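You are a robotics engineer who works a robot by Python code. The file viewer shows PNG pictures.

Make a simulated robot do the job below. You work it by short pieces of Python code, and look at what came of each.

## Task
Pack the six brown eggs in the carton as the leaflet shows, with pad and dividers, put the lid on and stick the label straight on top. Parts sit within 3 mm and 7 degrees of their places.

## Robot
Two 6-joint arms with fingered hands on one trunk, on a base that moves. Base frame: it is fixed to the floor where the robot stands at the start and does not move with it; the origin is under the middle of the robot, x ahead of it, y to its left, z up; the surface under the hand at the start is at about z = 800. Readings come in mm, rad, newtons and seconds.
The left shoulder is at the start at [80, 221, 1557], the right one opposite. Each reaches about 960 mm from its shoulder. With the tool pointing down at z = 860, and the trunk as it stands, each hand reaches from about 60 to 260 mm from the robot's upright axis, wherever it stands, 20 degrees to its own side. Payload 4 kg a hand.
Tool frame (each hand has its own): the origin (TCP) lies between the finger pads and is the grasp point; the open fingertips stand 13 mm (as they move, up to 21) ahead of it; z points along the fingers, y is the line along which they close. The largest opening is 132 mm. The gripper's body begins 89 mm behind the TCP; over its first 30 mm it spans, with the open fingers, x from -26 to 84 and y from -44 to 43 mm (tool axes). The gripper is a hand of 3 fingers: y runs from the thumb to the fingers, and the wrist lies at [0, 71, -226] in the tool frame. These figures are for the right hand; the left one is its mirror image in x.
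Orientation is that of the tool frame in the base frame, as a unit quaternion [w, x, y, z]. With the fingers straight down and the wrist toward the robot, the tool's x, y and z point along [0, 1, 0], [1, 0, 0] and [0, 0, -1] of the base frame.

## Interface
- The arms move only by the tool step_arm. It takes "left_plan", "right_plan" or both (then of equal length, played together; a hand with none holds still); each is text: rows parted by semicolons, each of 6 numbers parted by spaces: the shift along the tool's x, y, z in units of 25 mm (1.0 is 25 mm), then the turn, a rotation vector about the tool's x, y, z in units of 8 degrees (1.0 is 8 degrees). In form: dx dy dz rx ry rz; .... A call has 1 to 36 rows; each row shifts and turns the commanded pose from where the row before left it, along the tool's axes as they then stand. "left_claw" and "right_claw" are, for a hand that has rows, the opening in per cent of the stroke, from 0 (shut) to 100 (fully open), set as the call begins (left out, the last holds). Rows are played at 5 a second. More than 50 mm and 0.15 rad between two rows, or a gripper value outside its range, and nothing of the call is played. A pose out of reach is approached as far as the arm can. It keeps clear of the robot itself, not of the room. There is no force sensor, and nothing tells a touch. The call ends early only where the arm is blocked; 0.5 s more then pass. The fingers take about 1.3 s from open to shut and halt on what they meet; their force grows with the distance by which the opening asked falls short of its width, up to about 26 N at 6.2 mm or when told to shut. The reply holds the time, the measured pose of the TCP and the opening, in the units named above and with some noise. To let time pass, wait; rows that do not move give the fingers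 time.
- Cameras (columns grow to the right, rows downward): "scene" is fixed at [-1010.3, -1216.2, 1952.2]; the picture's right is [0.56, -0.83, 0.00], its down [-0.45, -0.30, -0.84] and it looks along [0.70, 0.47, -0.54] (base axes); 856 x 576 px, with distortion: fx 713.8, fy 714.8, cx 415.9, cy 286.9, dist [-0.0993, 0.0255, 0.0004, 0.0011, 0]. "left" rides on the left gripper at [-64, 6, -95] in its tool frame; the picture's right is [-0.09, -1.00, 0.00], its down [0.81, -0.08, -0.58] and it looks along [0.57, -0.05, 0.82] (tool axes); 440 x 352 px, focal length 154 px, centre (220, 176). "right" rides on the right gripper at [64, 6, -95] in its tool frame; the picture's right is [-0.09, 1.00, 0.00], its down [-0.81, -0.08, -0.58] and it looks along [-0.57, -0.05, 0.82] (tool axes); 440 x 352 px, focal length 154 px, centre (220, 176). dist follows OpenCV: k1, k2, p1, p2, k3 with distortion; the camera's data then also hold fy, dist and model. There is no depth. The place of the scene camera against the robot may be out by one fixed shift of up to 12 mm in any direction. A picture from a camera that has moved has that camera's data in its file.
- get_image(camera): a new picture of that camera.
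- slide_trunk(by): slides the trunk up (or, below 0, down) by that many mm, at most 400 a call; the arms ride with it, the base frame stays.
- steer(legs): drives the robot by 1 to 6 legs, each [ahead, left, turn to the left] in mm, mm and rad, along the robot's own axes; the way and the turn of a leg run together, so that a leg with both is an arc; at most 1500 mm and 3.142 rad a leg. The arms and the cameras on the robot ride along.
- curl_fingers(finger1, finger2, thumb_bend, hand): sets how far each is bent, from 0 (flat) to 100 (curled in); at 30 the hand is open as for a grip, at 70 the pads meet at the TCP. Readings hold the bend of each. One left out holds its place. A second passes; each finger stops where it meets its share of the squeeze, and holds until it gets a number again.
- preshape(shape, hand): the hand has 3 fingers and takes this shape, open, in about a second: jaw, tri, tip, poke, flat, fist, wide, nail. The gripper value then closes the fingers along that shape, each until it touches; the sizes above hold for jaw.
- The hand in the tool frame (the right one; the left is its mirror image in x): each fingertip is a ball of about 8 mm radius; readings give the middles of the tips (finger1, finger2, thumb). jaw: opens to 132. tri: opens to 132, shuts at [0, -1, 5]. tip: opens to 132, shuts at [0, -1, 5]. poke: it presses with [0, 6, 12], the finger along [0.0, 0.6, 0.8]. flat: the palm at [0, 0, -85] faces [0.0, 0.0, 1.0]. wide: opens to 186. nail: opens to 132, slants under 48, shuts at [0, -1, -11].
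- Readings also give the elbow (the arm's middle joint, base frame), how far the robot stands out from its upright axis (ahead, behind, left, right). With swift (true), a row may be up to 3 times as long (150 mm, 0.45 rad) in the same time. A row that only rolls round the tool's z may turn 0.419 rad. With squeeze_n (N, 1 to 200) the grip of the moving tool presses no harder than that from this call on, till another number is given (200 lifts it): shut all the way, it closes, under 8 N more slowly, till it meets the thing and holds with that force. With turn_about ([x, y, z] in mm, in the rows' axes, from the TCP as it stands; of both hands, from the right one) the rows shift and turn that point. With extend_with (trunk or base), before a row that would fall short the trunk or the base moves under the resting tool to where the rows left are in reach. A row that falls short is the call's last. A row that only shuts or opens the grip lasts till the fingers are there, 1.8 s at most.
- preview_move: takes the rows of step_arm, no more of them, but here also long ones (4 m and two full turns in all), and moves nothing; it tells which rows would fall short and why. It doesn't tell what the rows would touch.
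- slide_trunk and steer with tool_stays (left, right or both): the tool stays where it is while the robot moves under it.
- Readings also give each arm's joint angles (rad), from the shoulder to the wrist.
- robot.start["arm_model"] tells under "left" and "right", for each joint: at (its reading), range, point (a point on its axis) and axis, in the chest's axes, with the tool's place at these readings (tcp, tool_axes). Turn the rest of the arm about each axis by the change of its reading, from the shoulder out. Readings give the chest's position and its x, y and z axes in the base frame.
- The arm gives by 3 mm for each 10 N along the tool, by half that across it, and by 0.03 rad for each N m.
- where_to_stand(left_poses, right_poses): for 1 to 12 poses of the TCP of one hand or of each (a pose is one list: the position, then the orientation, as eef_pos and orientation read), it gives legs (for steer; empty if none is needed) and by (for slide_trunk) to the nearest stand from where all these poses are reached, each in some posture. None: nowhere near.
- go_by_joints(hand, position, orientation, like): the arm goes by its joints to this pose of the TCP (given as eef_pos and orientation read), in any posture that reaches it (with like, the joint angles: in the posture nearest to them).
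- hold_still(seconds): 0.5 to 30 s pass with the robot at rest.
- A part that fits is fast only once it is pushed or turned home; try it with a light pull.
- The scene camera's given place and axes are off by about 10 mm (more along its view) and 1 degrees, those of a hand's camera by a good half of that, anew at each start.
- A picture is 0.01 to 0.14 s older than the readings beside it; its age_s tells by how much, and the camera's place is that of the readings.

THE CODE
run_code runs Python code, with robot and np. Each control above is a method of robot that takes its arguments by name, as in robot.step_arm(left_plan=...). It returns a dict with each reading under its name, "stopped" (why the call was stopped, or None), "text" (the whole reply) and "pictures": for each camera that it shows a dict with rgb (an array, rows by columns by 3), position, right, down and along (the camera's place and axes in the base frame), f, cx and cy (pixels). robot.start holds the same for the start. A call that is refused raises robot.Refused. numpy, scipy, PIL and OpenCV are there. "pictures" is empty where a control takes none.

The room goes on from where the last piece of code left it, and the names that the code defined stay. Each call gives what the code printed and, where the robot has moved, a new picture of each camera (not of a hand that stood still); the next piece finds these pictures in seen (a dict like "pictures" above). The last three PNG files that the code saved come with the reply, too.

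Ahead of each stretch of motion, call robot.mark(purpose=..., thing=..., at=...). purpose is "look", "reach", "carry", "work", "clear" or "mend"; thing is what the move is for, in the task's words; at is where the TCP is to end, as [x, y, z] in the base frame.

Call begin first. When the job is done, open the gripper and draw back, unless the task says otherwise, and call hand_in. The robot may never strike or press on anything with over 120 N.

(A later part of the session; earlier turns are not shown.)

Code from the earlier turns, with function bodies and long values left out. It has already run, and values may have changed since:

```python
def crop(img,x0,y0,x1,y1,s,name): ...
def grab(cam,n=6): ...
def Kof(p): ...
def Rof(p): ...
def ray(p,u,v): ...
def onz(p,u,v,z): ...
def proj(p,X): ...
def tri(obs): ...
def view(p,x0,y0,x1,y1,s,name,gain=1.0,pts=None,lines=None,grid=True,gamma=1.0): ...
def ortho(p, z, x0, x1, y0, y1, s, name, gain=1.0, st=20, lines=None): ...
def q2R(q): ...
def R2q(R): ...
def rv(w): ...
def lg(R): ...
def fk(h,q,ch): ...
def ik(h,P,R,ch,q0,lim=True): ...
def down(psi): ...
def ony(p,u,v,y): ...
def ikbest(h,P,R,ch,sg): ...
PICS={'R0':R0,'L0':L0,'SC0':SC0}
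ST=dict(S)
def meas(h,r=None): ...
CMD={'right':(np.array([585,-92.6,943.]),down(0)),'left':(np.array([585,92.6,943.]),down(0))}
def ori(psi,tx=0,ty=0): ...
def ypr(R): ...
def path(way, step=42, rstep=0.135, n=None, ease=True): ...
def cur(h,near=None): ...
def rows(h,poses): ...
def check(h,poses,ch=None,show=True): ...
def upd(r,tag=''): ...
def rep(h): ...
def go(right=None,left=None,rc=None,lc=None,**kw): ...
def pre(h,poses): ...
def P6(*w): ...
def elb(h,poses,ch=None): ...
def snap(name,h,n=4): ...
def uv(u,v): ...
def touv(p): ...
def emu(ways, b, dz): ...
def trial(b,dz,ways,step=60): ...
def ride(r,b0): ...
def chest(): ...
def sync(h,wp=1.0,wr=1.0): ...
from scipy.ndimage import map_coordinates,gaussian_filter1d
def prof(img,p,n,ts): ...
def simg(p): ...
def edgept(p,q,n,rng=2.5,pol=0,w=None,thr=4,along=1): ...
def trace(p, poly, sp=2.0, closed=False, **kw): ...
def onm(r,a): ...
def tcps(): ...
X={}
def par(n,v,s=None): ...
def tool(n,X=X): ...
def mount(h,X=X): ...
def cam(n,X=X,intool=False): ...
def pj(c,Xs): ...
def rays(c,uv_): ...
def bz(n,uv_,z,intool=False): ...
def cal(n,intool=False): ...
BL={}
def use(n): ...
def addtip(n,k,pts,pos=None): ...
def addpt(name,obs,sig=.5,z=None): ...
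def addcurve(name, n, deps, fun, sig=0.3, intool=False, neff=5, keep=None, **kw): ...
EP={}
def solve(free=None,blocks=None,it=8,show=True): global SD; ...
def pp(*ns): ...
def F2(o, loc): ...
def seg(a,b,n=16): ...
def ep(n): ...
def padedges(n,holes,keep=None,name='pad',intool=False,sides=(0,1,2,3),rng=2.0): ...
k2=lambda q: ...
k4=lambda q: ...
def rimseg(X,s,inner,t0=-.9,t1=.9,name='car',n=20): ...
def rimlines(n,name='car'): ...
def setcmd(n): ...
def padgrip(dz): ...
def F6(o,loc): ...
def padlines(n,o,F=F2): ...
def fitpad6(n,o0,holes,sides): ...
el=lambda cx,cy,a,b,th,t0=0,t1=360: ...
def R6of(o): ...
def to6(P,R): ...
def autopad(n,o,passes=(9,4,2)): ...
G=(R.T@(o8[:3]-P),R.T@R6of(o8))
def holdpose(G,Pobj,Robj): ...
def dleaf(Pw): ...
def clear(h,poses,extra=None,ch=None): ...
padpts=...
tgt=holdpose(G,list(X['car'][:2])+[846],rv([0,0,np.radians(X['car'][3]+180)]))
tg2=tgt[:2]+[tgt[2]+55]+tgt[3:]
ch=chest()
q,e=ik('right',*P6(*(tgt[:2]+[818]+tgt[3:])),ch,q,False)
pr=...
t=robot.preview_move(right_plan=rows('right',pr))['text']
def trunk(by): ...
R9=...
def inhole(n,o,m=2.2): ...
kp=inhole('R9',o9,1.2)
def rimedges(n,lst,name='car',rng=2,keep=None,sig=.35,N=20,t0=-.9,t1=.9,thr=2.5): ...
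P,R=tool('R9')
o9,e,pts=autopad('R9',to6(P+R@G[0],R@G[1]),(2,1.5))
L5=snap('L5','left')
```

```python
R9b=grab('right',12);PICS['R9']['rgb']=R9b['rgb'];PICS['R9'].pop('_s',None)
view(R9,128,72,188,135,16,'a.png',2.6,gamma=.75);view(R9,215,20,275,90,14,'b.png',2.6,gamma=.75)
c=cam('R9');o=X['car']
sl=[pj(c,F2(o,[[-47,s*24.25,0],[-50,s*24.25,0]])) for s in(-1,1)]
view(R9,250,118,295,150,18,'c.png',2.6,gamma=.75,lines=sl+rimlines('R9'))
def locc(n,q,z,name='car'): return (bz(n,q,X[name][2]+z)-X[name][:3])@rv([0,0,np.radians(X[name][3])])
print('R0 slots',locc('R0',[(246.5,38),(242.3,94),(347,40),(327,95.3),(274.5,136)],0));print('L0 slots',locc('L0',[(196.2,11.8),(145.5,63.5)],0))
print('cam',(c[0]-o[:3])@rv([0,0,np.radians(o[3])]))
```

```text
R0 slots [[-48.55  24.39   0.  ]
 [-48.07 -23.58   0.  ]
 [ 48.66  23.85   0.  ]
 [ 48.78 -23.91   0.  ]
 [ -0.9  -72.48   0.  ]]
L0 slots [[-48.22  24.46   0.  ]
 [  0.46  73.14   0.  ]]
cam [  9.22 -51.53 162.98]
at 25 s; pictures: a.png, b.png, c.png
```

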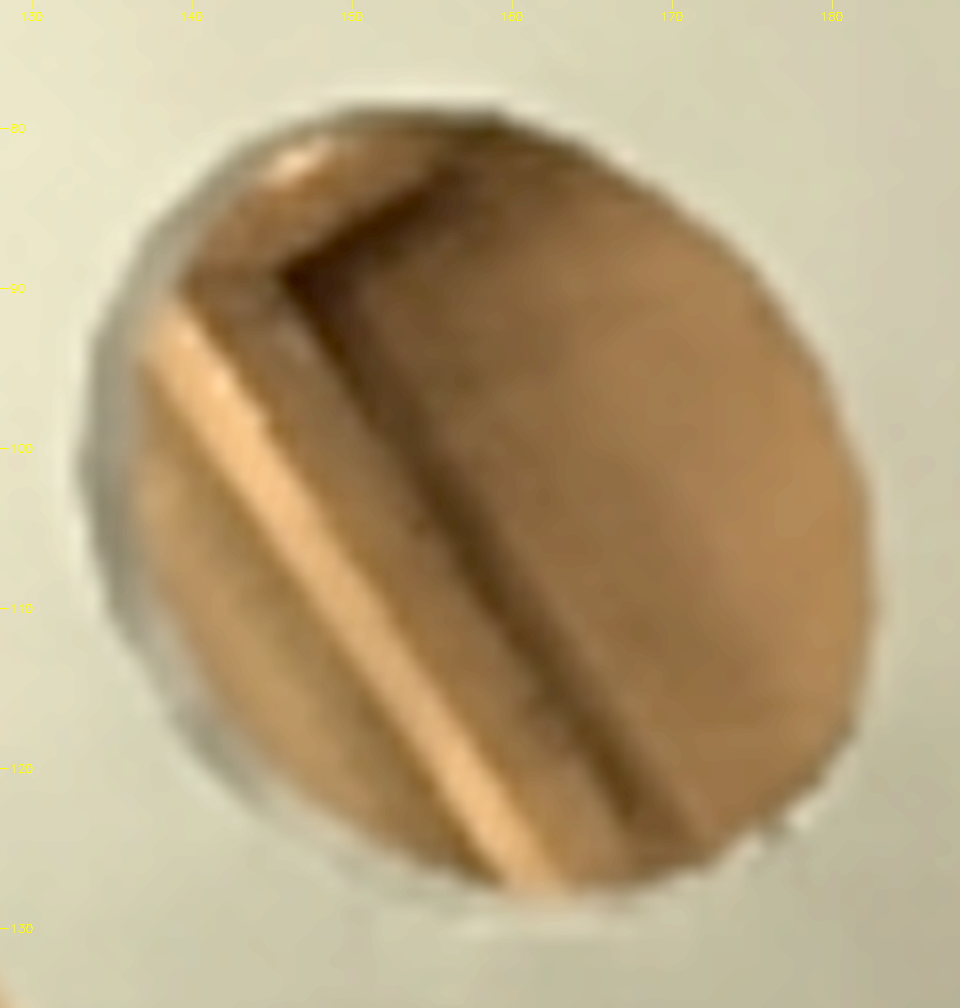

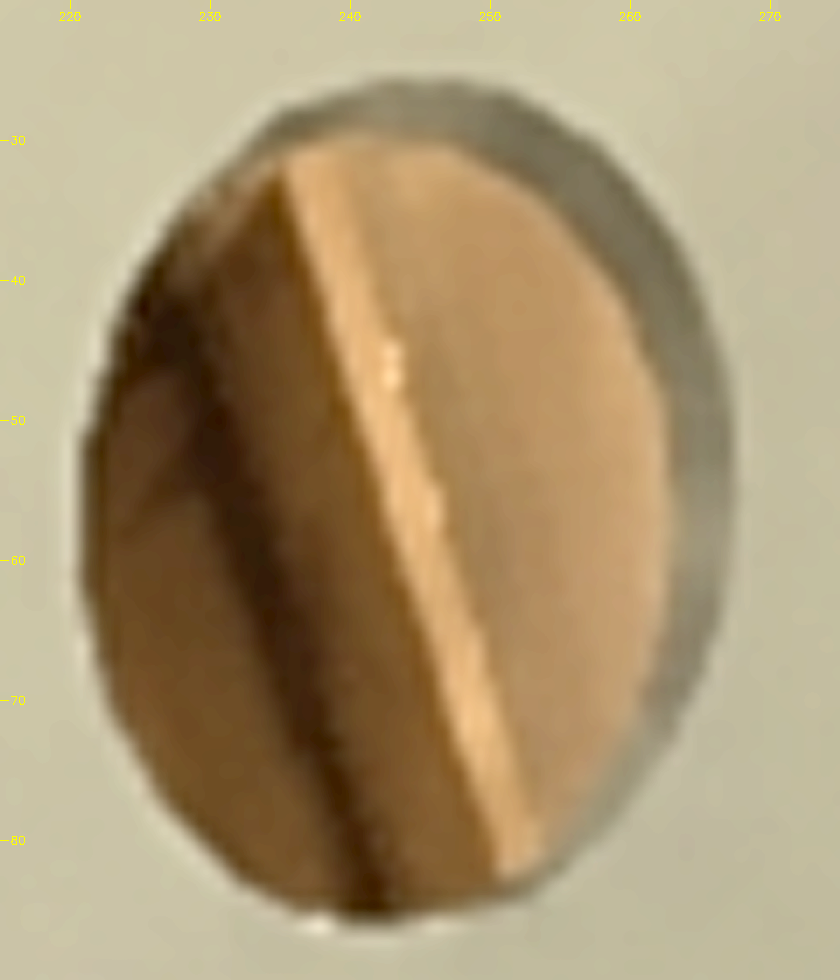

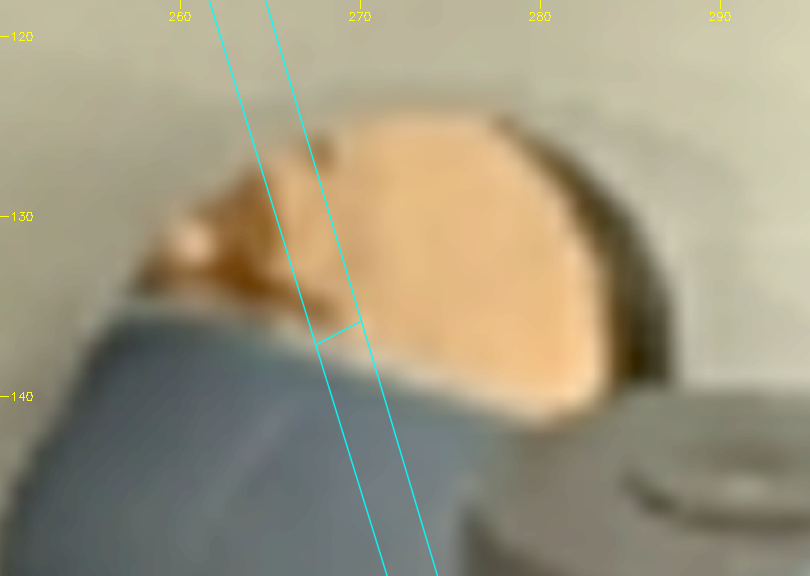

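```python
print(locc('R9',[(146.3,83.2),(138,88.5),(235.2,31.5)],0))
for z in(-24,-27,-30): print(z,locc('R9',[(145.3,88.8),(228.3,40.5),(163,116),(238,62)],z)[:,:2].round(1).tolist())
BL.pop('carrim31@R9',None);EP.pop('carrim31@R9',None)
def addloc(key,n,fun,q,sig,deps):
    BL[key+'@'+n]=(use(n)+deps,lambda X:(pj(cam(n,X),fun(X))[0]-q)/sig)
par('cardep',[26,24.1],[4,.5])
inn=lambda X,sx,sy,z:F2(X['car'],[sx*(X['card'][0]-X['card'][2]),sy*(X['card'][1]-X['card'][2]),z])
addloc('cin1','R9',lambda X:inn(X,1,-1,0),(137.8,88.3),.5,['car','card'])
addloc('cin2','R9',lambda X:inn(X,-1,-1,0),(235,31),.9,['car','card'])
addloc('cfl1','R9',lambda X:inn(X,1,-1,-X['cardep'][0]),(145.3,88.8),.5,['car','card','cardep'])
addloc('cfl2','R9',lambda X:inn(X,-1,-1,-X['cardep'][0]),(228.5,39.5),1,['car','card','cardep'])
slot=lambda X,sx,sy:F2(X['car'],[sx*(X['card'][0]-X['card'][2]/2),sy*X['cardep'][1],0])
for n,sx,sy,q,s in(('R0',-1,1,(246.5,38),.5),('R0',-1,-1,(242.3,94),.5),('R0',1,1,(347,40),.7),('R0',1,-1,(327,95.3),.6),('L0',-1,1,(196.2,11.8),.6),('R9',-1,1,(268,135.2),.9),('R1',-1,1,(269,37),.7),('R1',-1,-1,(264.4,74.3),.5)):
    addloc(f'slot{sx}{sy}',n,lambda X,sx=sx,sy=sy:slot(X,sx,sy),q,s,['car','card','cardep'])
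solve();pp('car','card','cardep','dR9','dR0','dR1','mright')
print(locc('R9',[(146.3,83.2),(138,88.5),(235.2,31.5)],0))
P,R=tool('R9');o9,e,pts=autopad('R9',to6(P+R@G[0],R@G[1]),(2,1.5));print(o9,e)
```

```text
[[ 38.13 -73.54   0.  ]
 [ 46.74 -73.24   0.  ]
 [-47.19 -73.72   0.  ]]
-24 [[46.2, -73.3], [-46.7, -73.7], [45.9, -44.5], [-49.1, -54.3]]
-27 [[46.8, -73.6], [-47.6, -74.0], [46.5, -44.4], [-50.1, -54.3]]
-30 [[47.4, -74.0], [-48.5, -74.4], [47.1, -44.3], [-51.0, -54.3]]
rms 0.32 {}
car [661.79 -44.32 829.35  -6.19] +- [0.39 0.36 0.71 0.13]
card [50.19 74.34  3.14] +- [0.19 0.24 0.09]
cardep [25.44 24.17] +- [1.71 0.2 ]
dR9 [ 0.31  0.6  -0.48  0.19 -0.16 -0.05] +- [0.45 0.45 0.41 0.89 0.9  0.88]
dR0 [ 0.35 -0.3  -0.11 -0.04 -0.05 -0.21] +- [0.39 0.37 0.4  0.88 0.87 0.85]
dR1 [ 0.01 -0.28  0.66  0.   -0.55 -0.24] +- [0.46 0.42 0.46 0.87 0.85 0.85]
mright [-7.43 -2.18 10.29  5.05 -4.29  1.19] +- [0.4  0.39 0.49 1.95 2.05 1.67]
[[ 38.27 -71.32   0.  ]
 [ 46.89 -70.99   0.  ]
 [-47.24 -71.74   0.  ]]
[663.19 -46.87 902.16 173.81   0.15   0.26] 0.12366766334575194
at 25 s; pictures: none, as the robot has not moved
```

```python
setcmd('R9');P,R=tool('R9');G=(R.T@(o9[:3]-P),R.T@R6of(o9))
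Rc=rv([0,0,np.radians(X['car'][3]+180)])
trunk(-55)
t1=holdpose(G,list(X['car'][:2])+[834.2],Rc)
r=go(path([cur('right',160),t1],step=7))
R10=snap('R10','right',8);use('R10')
P,R=tool('R10');o10,e,pts=autopad('R10',to6(P+R@G[0],R@G[1]),(2,1.5));print(o10,e)
view(R10,60,0,330,260,4.5,'a.png',2.0,lines=padlines('R10',o10,F6)+rimlines('R10'),gamma=.8)
view(R10,60,0,330,260,4.5,'b.png',2.0,gamma=.8)
```

```text
right t 26.3 meas [674.4 -45.9 848.9] [153.92 -10.55   5.62] | meas-cmd [-0.73 -0.08  0.13] [-0.07  0.02 -0.02] | w 21.3 bend [58.0, 100.0, 69.0] q [-0.749, 0.463, 0.0, 0.925, -0.499, -1.18, -2.091] chest [169.6, -29.8, 1500.5] stopped None
right t 27.4 meas [672.3 -42.7 836. ] [153.75 -11.18   5.37] | meas-cmd [-1.44  0.57  0.24] [ 0.25  0.23 -0.23] | w 21.3 bend [58.0, 100.0, 69.0] q [-0.749, 0.483, 0.0, 0.852, -0.499, -1.136, -2.066] chest [170.0, -29.7, 1500.5] stopped None
[660.63 -44.   834.74 173.74  -0.27  -0.36] 0.15919146951569135
at 27 s; pictures: scene, right, left, a.png, b.png
```

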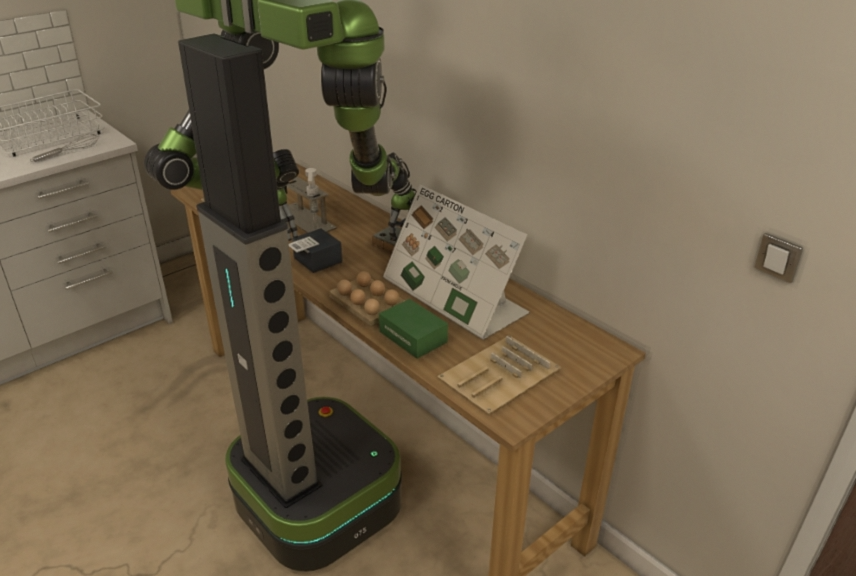

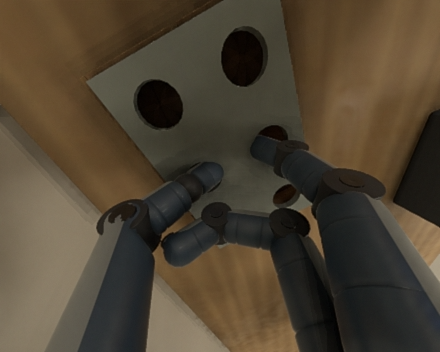

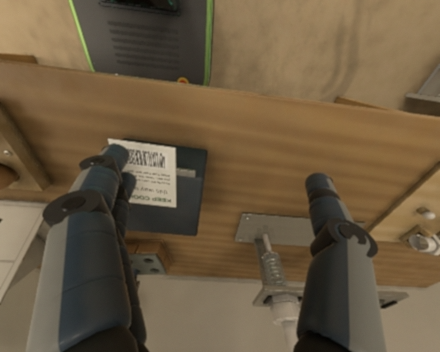

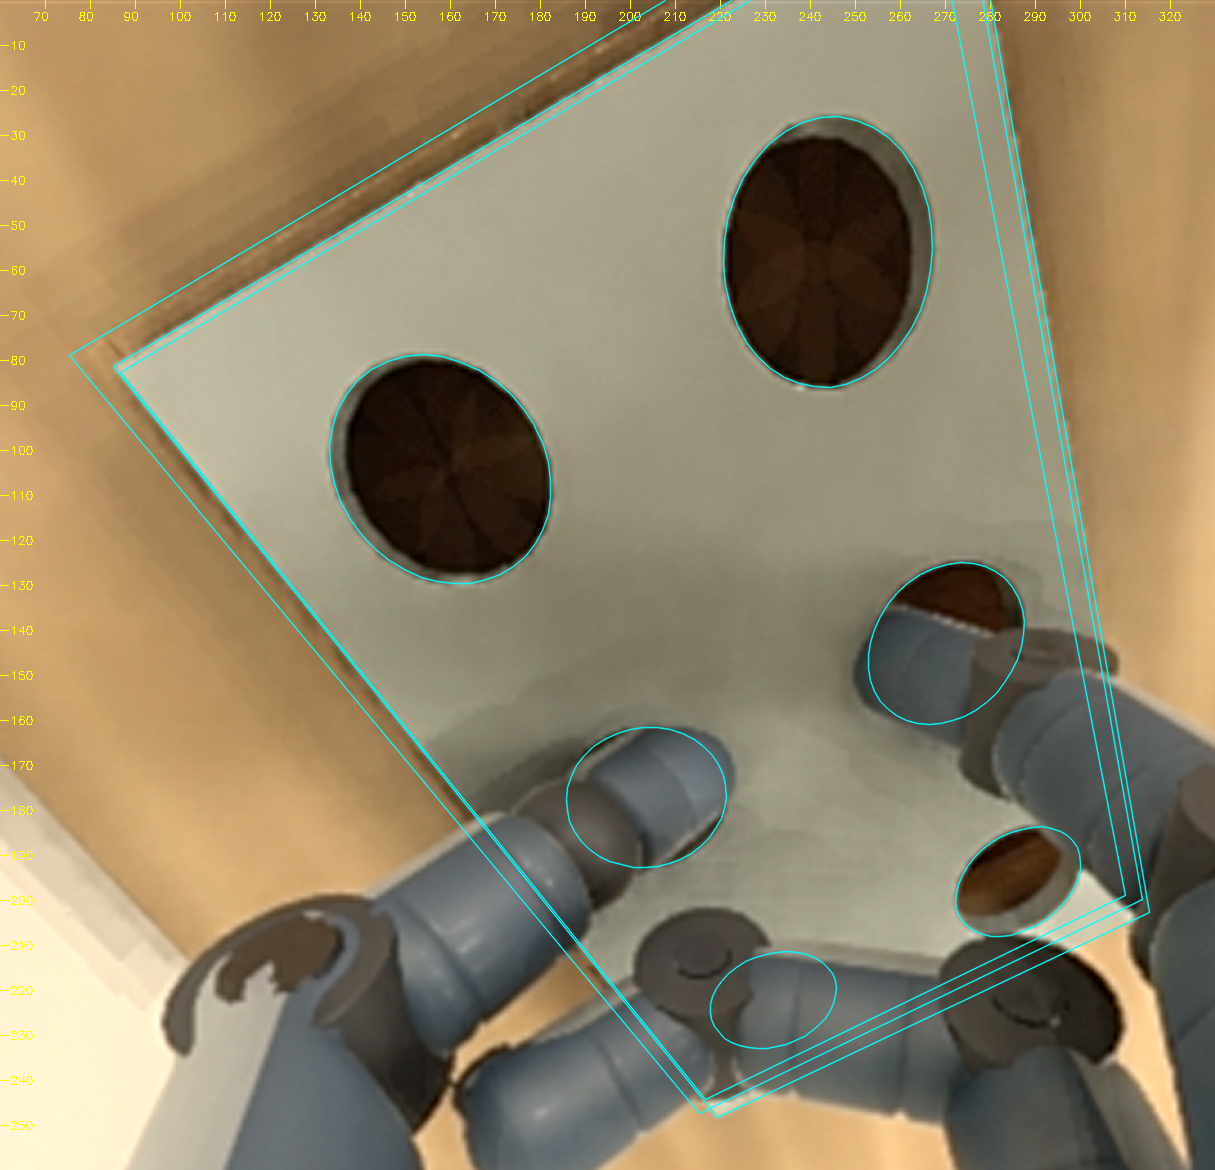

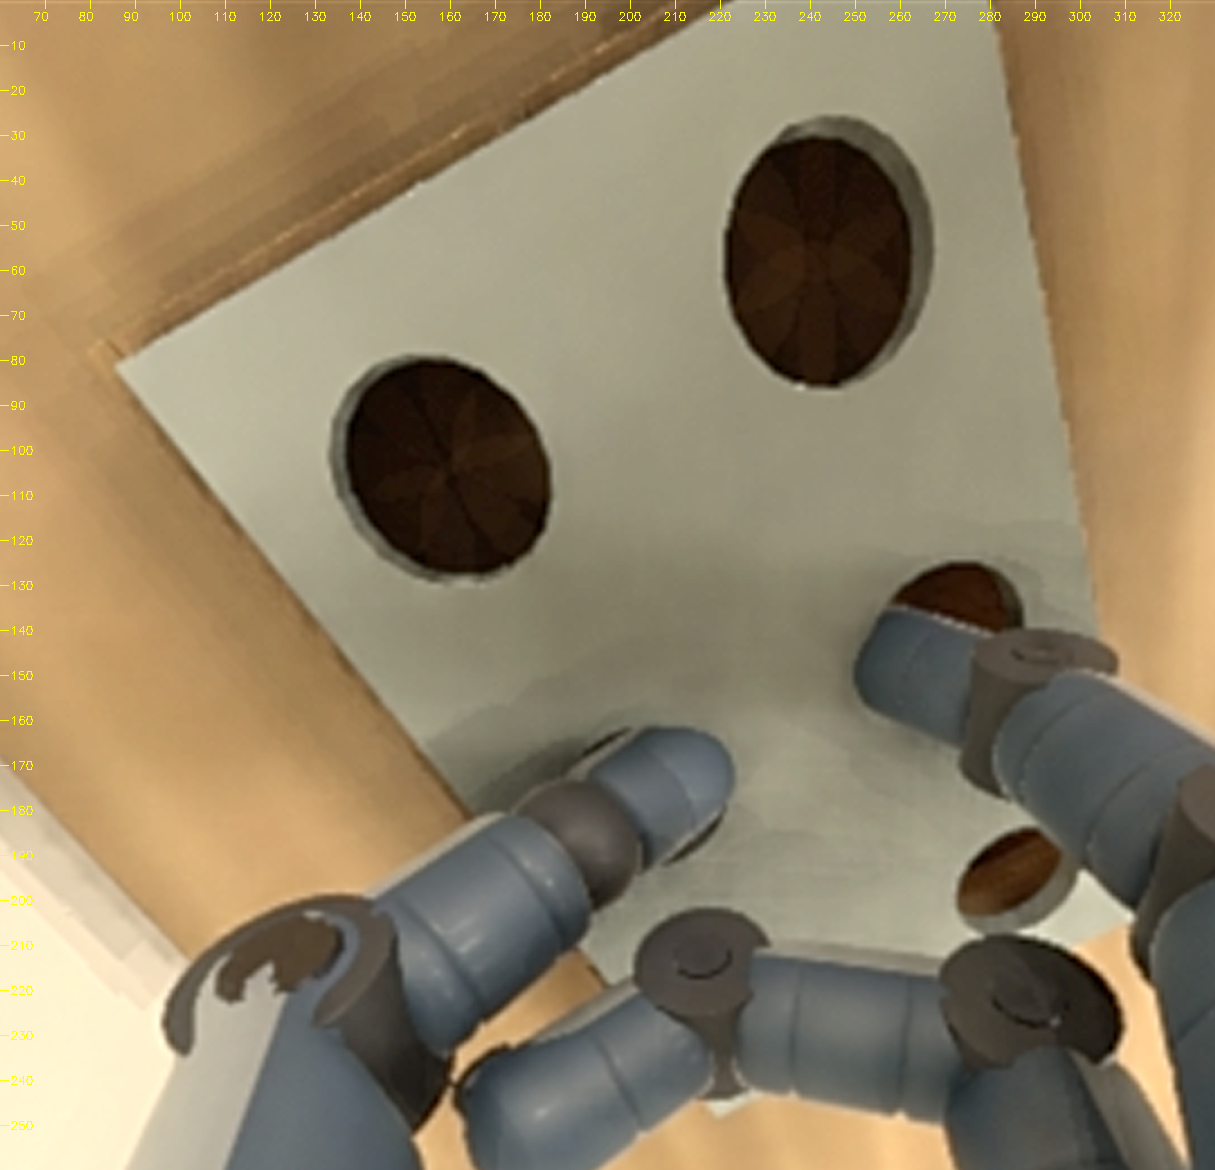

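```python
view(R10,65,45,145,125,13,'a.png',2.4,gamma=.8)
c=cam('R10');img=simg(R10)
def stripe(n,fun,ts,ss,name=None):
    # mean colour profile: fun(t,s)-> 3D point
    c=cam(n);img=simg(PICS[n]);out=[]
    for t in ts:
        q=pj(c,np.array([fun(t,s) for s in ss]));out.append([map_coordinates(img[...,k],[q[:,1],q[:,0]],order=3,mode='nearest',prefilter=False).mean() for k in range(3)])
    return np.array(out)
ts=np.arange(46,54,.4)
print('far wall');[print(round(t,1),v.round().tolist()) for t,v in zip(ts,stripe('R10',lambda t,s:F2(X['car'],[t,s,0])[0],ts,np.linspace(-68,-35,30)))]
ts=np.arange(70,78,.4)
print('right wall');[print(round(t,1),v.round().tolist()) for t,v in zip(ts,stripe('R10',lambda t,s:F2(X['car'],[s,-t,0])[0],ts,np.linspace(5,44,30)))]
print((o10[:3]-X['car'][:3])@rv([0,0,np.radians(X['car'][3])]))
```

```text
far wall
46.0 [79.0, 77.0, 63.0]
46.4 [81.0, 78.0, 64.0]
46.8 [82.0, 77.0, 63.0]
47.2 [71.0, 64.0, 50.0]
47.6 [56.0, 45.0, 29.0]
48.0 [54.0, 40.0, 22.0]
48.4 [58.0, 42.0, 23.0]
48.8 [64.0, 47.0, 27.0]
49.2 [68.0, 50.0, 29.0]
49.6 [68.0, 51.0, 29.0]
50.0 [69.0, 51.0, 30.0]
50.4 [70.0, 52.0, 31.0]
50.8 [71.0, 53.0, 31.0]
51.2 [71.0, 53.0, 30.0]
51.6 [71.0, 53.0, 31.0]
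52.0 [72.0, 54.0, 31.0]
52.4 [73.0, 54.0, 32.0]
52.8 [73.0, 55.0, 32.0]
53.2 [74.0, 55.0, 33.0]
53.6 [74.0, 55.0, 33.0]
right wall
70.0 [84.0, 81.0, 67.0]
70.4 [84.0, 81.0, 67.0]
70.8 [84.0, 81.0, 67.0]
71.2 [85.0, 82.0, 69.0]
71.6 [86.0, 81.0, 68.0]
72.0 [58.0, 49.0, 35.0]
72.4 [49.0, 35.0, 19.0]
72.8 [57.0, 41.0, 23.0]
73.2 [58.0, 41.0, 23.0]
73.6 [67.0, 49.0, 29.0]
74.0 [64.0, 47.0, 27.0]
74.4 [59.0, 43.0, 24.0]
74.8 [60.0, 45.0, 26.0]
75.2 [62.0, 46.0, 26.0]
75.6 [62.0, 46.0, 26.0]
76.0 [67.0, 50.0, 30.0]
76.4 [68.0, 51.0, 30.0]
76.8 [68.0, 51.0, 30.0]
77.2 [68.0, 51.0, 30.0]
77.6 [69.0, 52.0, 30.0]
[-1.19  0.2   5.38]
at 27 s; pictures: a.png
```

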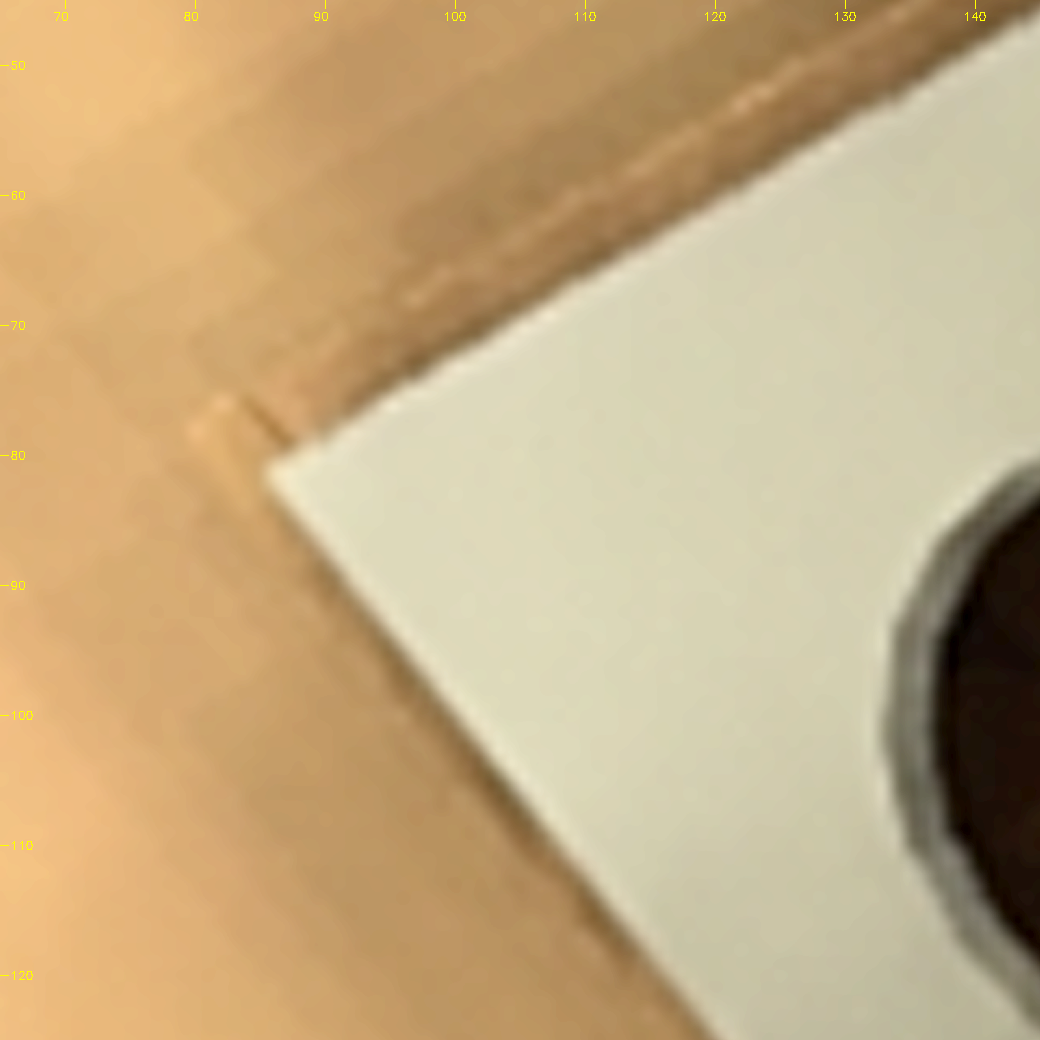

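```python
print(locc('R10',[(79,77.7),(84,75.5),(87.5,79)],0))
def shift(h,d,n=1,drot=None,about=None):
    P,R=CMD[h];out=[]
    for k in range(1,n+1):
        f=k/n;Q=rv(np.radians(np.array(drot,float))*f) if drot is not None else np.eye(3);a=P if about is None else np.array(about,float)
        out.append((a+Q@(P-a)+np.array(d,float)*f,Q@R))
    return out
r=go(shift('right',[0,0,-12.5],4))
R11=snap('R11','right',6);use('R11');print(ST['right_fingertips'])
P,R=tool('R11');o11,e,pts=autopad('R11',to6(P+R@G[0],R@G[1]),(3,1.5));print(o11,e)
view(R11,40,0,340,260,4,'a.png',2.0,gamma=.8,lines=padlines('R11',o11,F6)[:6])
```

```text
[[ 48.44 -74.01   0.  ]
 [ 45.89 -73.78   0.  ]
 [ 45.62 -72.13   0.  ]]
right t 28.6 meas [674.4 -43.3 822.7] [153.77 -11.12   5.27] | meas-cmd [ 0.66 -0.03 -0.56] [ 0.31  0.13 -0.24] | w 21.3 bend [58.0, 100.0, 69.0] q [-0.749, 0.506, 0.0, 0.773, -0.513, -1.087, -2.037] chest [169.9, -29.7, 1500.5] stopped None
[[12.3, 25.9, 8.9], [-12.1, -22.3, -44.2], [-0.1, -8.0, 3.6]]
[662.16 -44.29 821.38 173.67  -0.31  -0.3 ] 0.11514649877620488
at 29 s; pictures: scene, right, a.png
```

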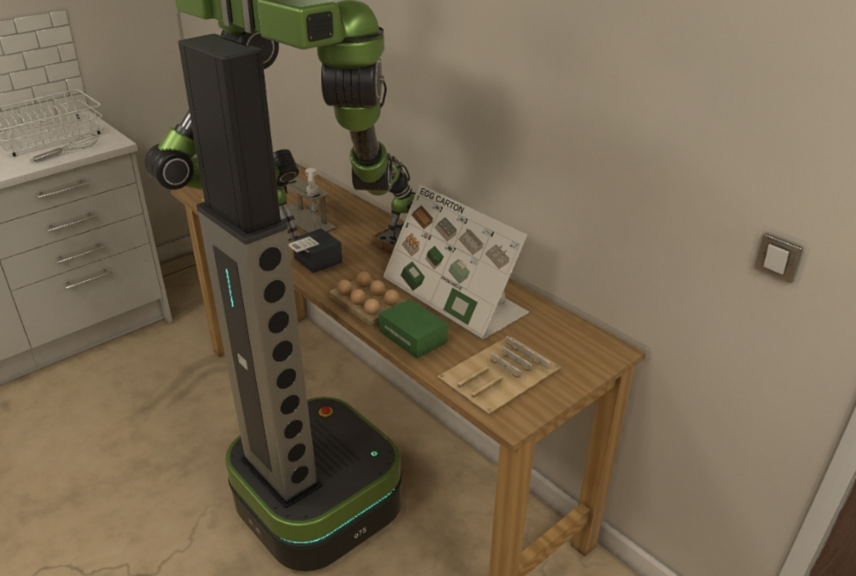

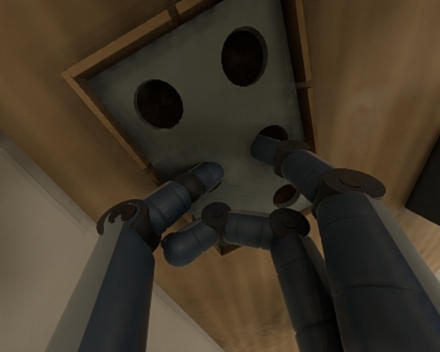

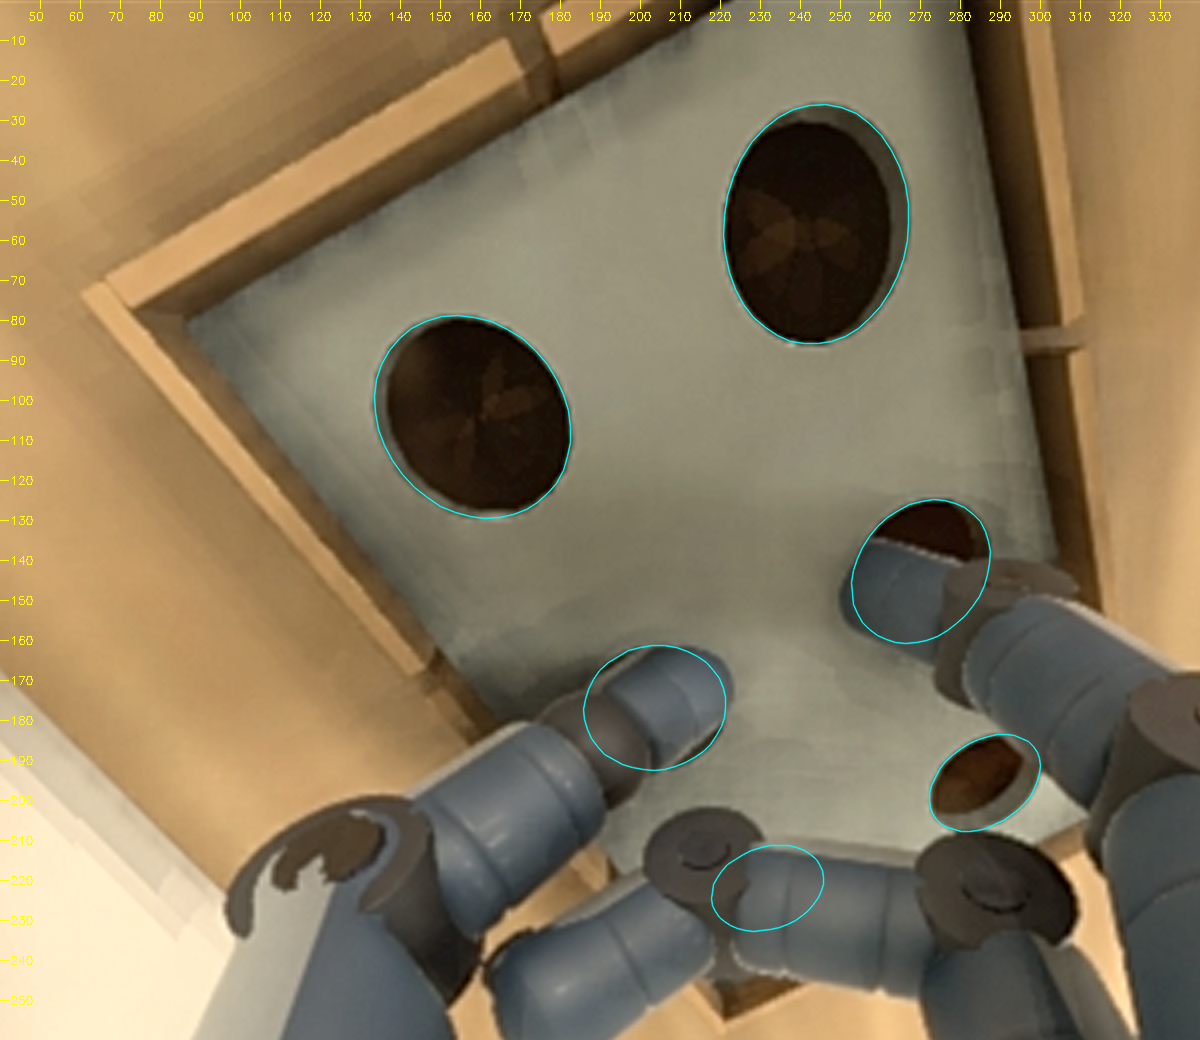

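```python
c=cam('R11',X,True);P,R=tool('R11')
for q in((190,183),(128,222)):
    r_=rays(c,q)[0];l=c[0]+r_*((4-c[0][0])/r_[0]);print(l,(P+R@l-X['car'][:3])@rv([0,0,np.radians(X['car'][3])]))
r=go(shift('right',[0,0,-4],2))
robot.mark(purpose='clear',thing='pad',at=list(CMD['right'][0]+[0,0,50]))
r=robot.curl_fingers(finger1=56,thumb_bend=67.5,hand='right');upd(r);rep('right');print(ST['right_fingertips'])
R12=snap('R12','right',6);use('R12')
view(R12,40,0,340,260,4,'a.png',2.0,gamma=.8)
```

```text
[  4.   -18.64 -13.85] [31.   -7.38  3.82]
[  4.   -42.77 -39.64] [ 58.74 -14.89  24.36]
right t 29.5 meas [673.6 -41.1 819.7] [153.87 -10.86   5.28] | meas-cmd [-0.14  2.17  0.44] [ 0.19 -0.09 -0.13] | w 22.1 bend [61.0, 100.0, 67.0] q [-0.752, 0.511, 0.0, 0.757, -0.522, -1.077, -2.023] chest [171.1, -30.4, 1501.2] stopped None
right t 30.9 meas [673.  -42.7 819.8] [153.94 -10.97   5.22] | meas-cmd [-0.74  0.57  0.54] [ 0.3  -0.02 -0.08] | w 28.8 bend [57.0, 100.0, 66.0] q [-0.752, 0.51, 0.0, 0.757, -0.52, -1.075, -2.025] chest [171.3, -30.3, 1501.1] stopped None
[[12.9, 28.5, 8.4], [-12.1, -22.3, -44.2], [0.1, -14.2, 2.9]]
at 31 s; pictures: scene, right, a.png
```

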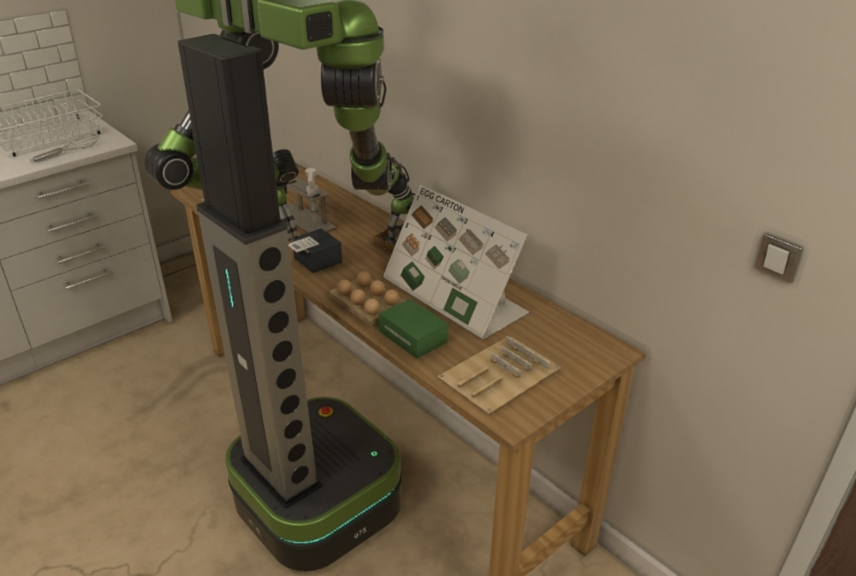

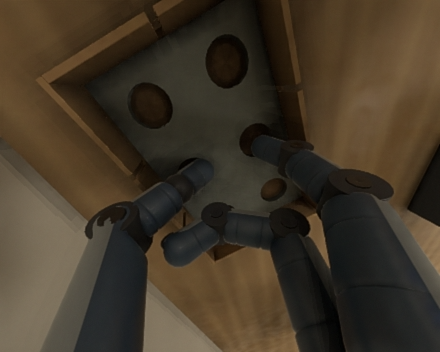

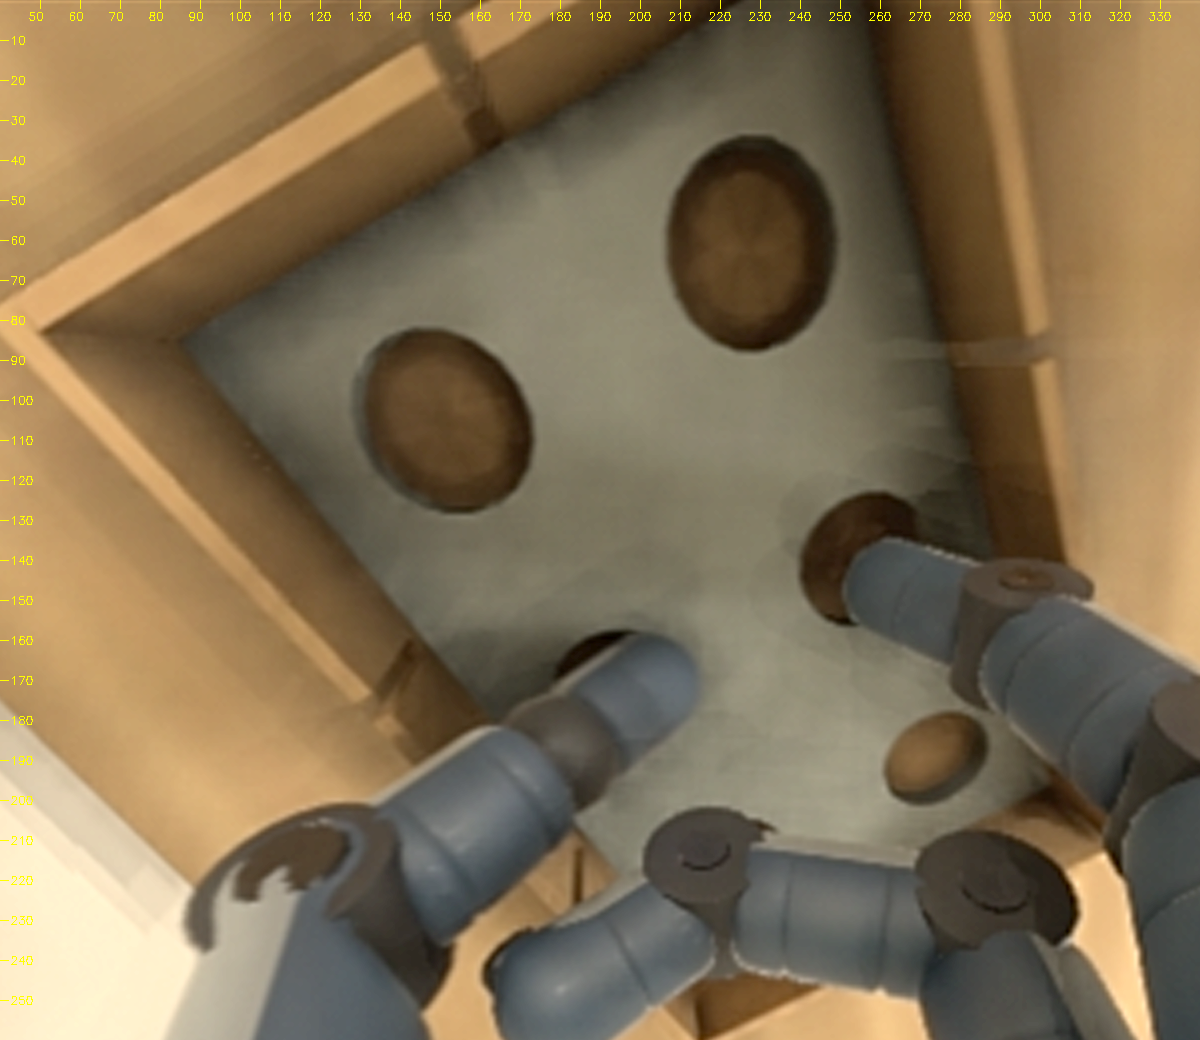

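```python
trunk(35);print(ST['right_fingertips'])
R13=snap('R13','right',8);use('R13')
par('car2',X['car']+[4,0,0,0])
BL['carz2']=(['car','car2'],lambda X:np.array([(X['car2'][2]-X['car'][2])/.05]))
view(R13,80,0,330,240,5,'a.png',2.0,gamma=.8,lines=rimlines('R13','car2'))
```

```text
right t 32.4 meas [674.3 -42.5 853.1] [153.75 -11.08   5.43] | meas-cmd [ 0.56  0.77 -1.16] [ 0.16  0.17 -0.22] | w 31.3 bend [56.0, 100.0, 67.0] q [-0.75, 0.513, 0.0, 0.745, -0.52, -1.068, -2.023] chest [171.7, -30.0, 1535.9] stopped None
[[11.8, 30.9, 5.5], [-12.1, -22.3, -44.2], [-0.1, -13.7, 4.2]]
at 32 s; pictures: scene, right, left, a.png
```

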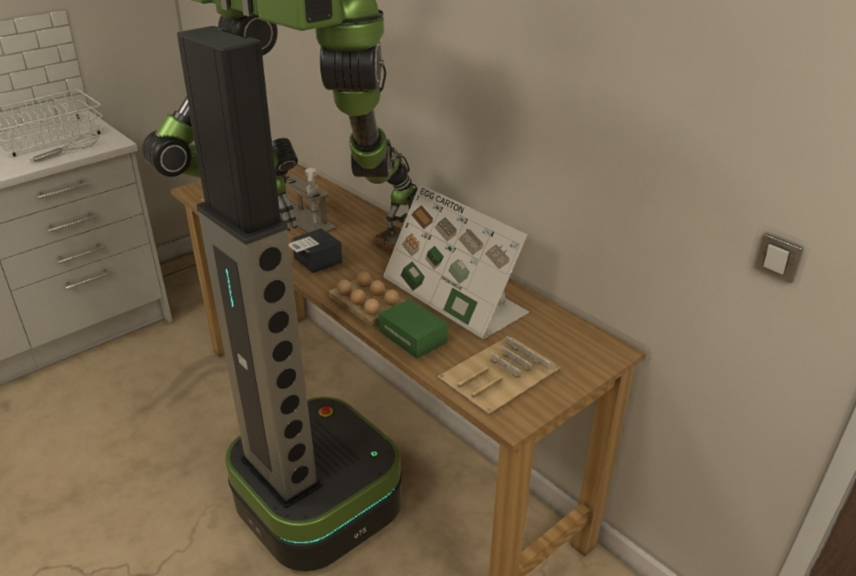

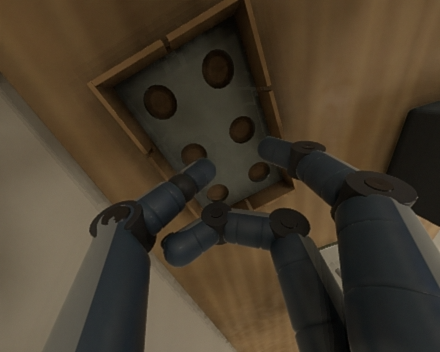

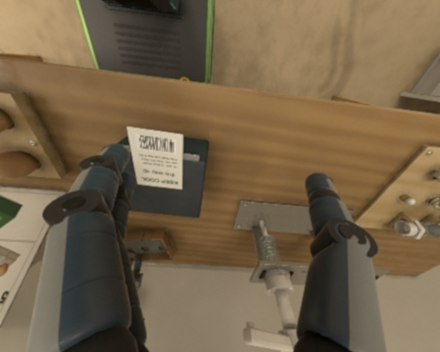

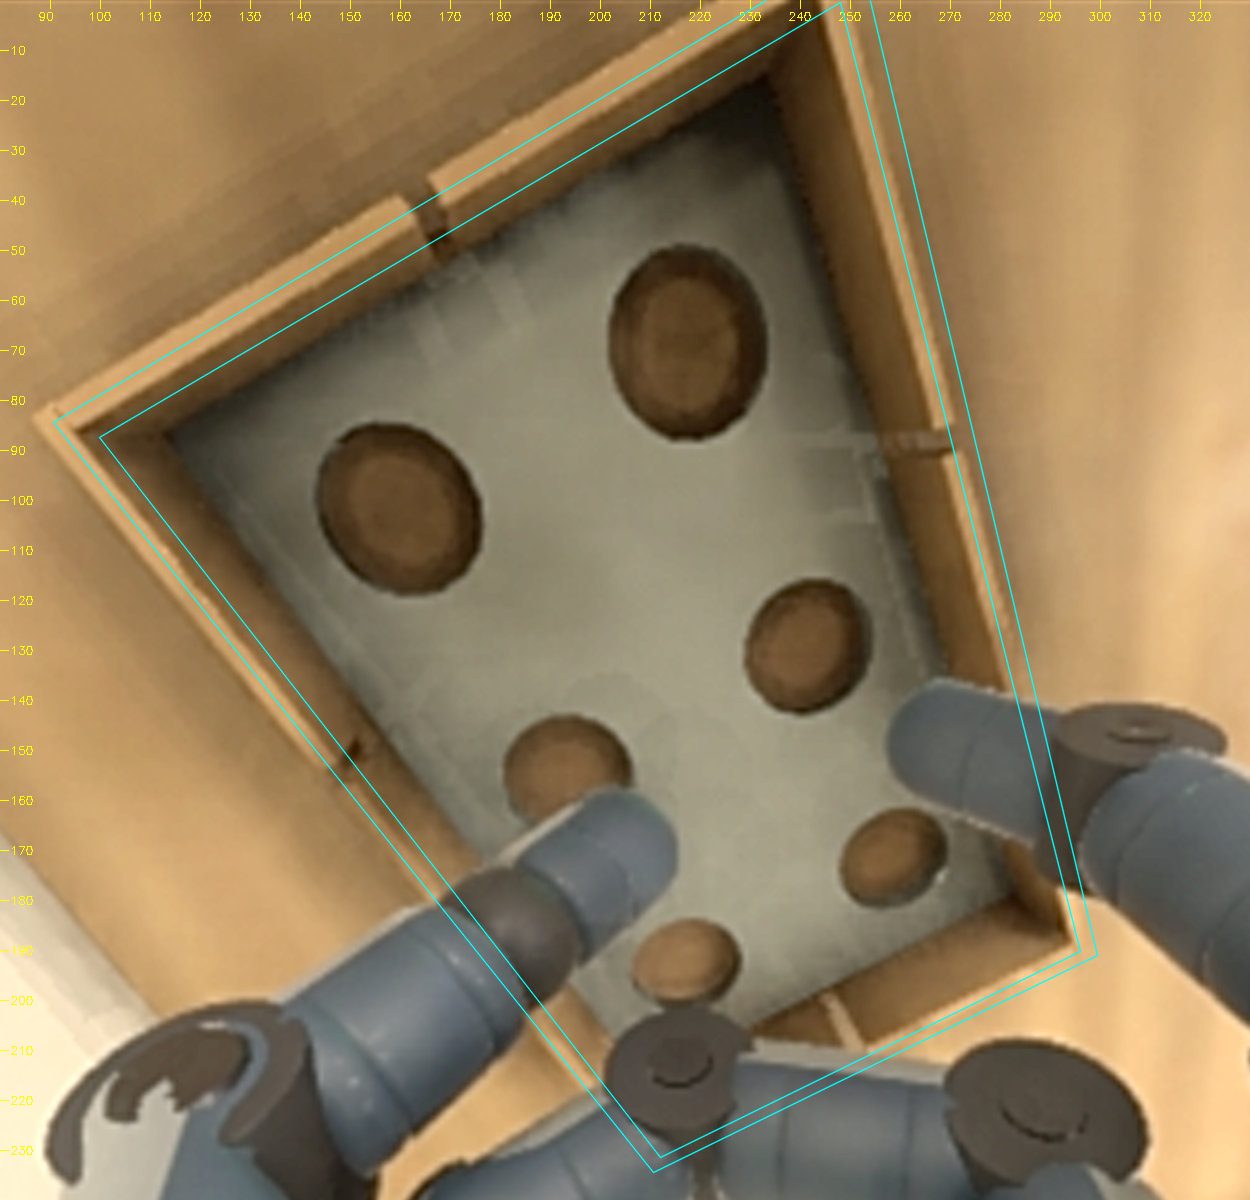

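```python
X['car2'][:2]+=[1.8,-2.4]
def kfing(q): 
    x,y=q
    return not((y>133 and x>254 and y<185) or (y>155 and x<220 and y<205 and x>160) or (y>200 and x<254) or (y>177 and x<175))
for g in(3,2,1.5):
    rimedges('R13',[(0,0),(0,1),(1,1),(1,0),(3,1),(3,0),(2,1)],'car2',rng=g,keep=kfing,N=40,thr=1.5)
    solve(show=False)
for g in(2.5,1.5):
    rimedges('R11',[(0,0),(0,1),(1,1),(1,0),(3,1),(3,0)],'car',rng=g+1,keep=lambda q:q[1]<135 or(q[0]<170 and q[1]<178),N=40,thr=1.5)
    solve(show=False)
par('pad2',np.r_[X['car2'][:2],808,X['car2'][3]])
for g in(3,1.5):
    padedges('R13',[(0,0),(1,0),(0,1),(0,2)],None,'pad2',sides=(),rng=g)
    solve()
pp('car','car2','card','pad2','padd','mright','dR13','dR11')
view(R13,80,0,330,240,5,'a.png',2.0,gamma=.8,pts=ep('R13'))
ts=np.arange(-4,4.01,.25)
for n,nm in(('R13','car2'),('R11','car')):
    print(n,'right slot',stripe(n,lambda t,s:F2(X[nm],[t,s,0])[0],ts,np.linspace(-73.3,-72,5))[:,0].round().astype(int).tolist())
    print(n,'near slot',stripe(n,lambda t,s:F2(X[nm],[s,-24.2+t,0])[0],ts,np.linspace(-49.2,-48,5))[:,0].round().astype(int).tolist())
print(ts)
```

```text
rms 0.34 {'carrim10@R11': 3.2}
rms 0.34 {'carrim10@R11': 3.2}
car [661.9  -44.35 829.18  -6.22] +- [0.32 0.3  0.57 0.12]
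car2 [667.1  -46.48 829.18  -5.69] +- [0.6  0.61 0.57 0.15]
card [50.06 74.21  2.92] +- [0.14 0.21 0.04]
pad2 [666.47 -46.65 808.34  -5.74] +- [0.6  0.62 0.75 0.16]
padd [48.49 48.6  11.76 46.51 70.78] +- [0.18 0.18 0.05 0.17 0.25]
mright [-7.44 -2.27 10.21  4.94 -3.75  0.98] +- [0.37 0.36 0.46 1.66 1.81 1.62]
dR13 [-0.   -0.    0.07  0.05  0.04 -0.  ] +- [0.55 0.55 0.3  0.88 0.9  0.9 ]
dR11 [ 0.32  0.29  0.24  0.08 -0.03  0.22] +- [0.34 0.35 0.32 0.88 0.89 0.85]
R13 right slot [91, 91, 92, 93, 94, 95, 95, 92, 81, 65, 50, 43, 42, 42, 42, 41, 40, 39, 39, 40, 43, 49, 61, 75, 87, 92, 92, 92, 92, 92, 92, 91, 91]
R13 near slot [89, 90, 90, 90, 90, 90, 91, 91, 88, 81, 72, 62, 56, 53, 53, 53, 53, 54, 54, 53, 49, 46, 46, 54, 67, 79, 87, 91, 91, 91, 90, 90, 90]
R11 right slot [88, 88, 89, 89, 89, 89, 90, 88, 77, 56, 38, 34, 37, 38, 38, 39, 39, 39, 39, 41, 41, 41, 50, 69, 84, 87, 86, 86, 86, 86, 87, 87, 87]
R11 near slot [82, 82, 82, 82, 82, 83, 83, 81, 75, 69, 65, 63, 62, 61, 61, 61, 61, 61, 62, 62, 59, 52, 48, 54, 67, 78, 83, 84, 84, 84, 83, 83, 83]
[-4.   -3.75 -3.5  -3.25 -3.   -2.75 -2.5  -2.25 -2.   -1.75 -1.5  -1.25
 -1.   -0.75 -0.5  -0.25  0.    0.25  0.5   0.75  1.    1.25  1.5   1.75
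  2.    2.25  2.5   2.75  3.    3.25  3.5   3.75  4.  ]
at 32 s; pictures: a.png
```

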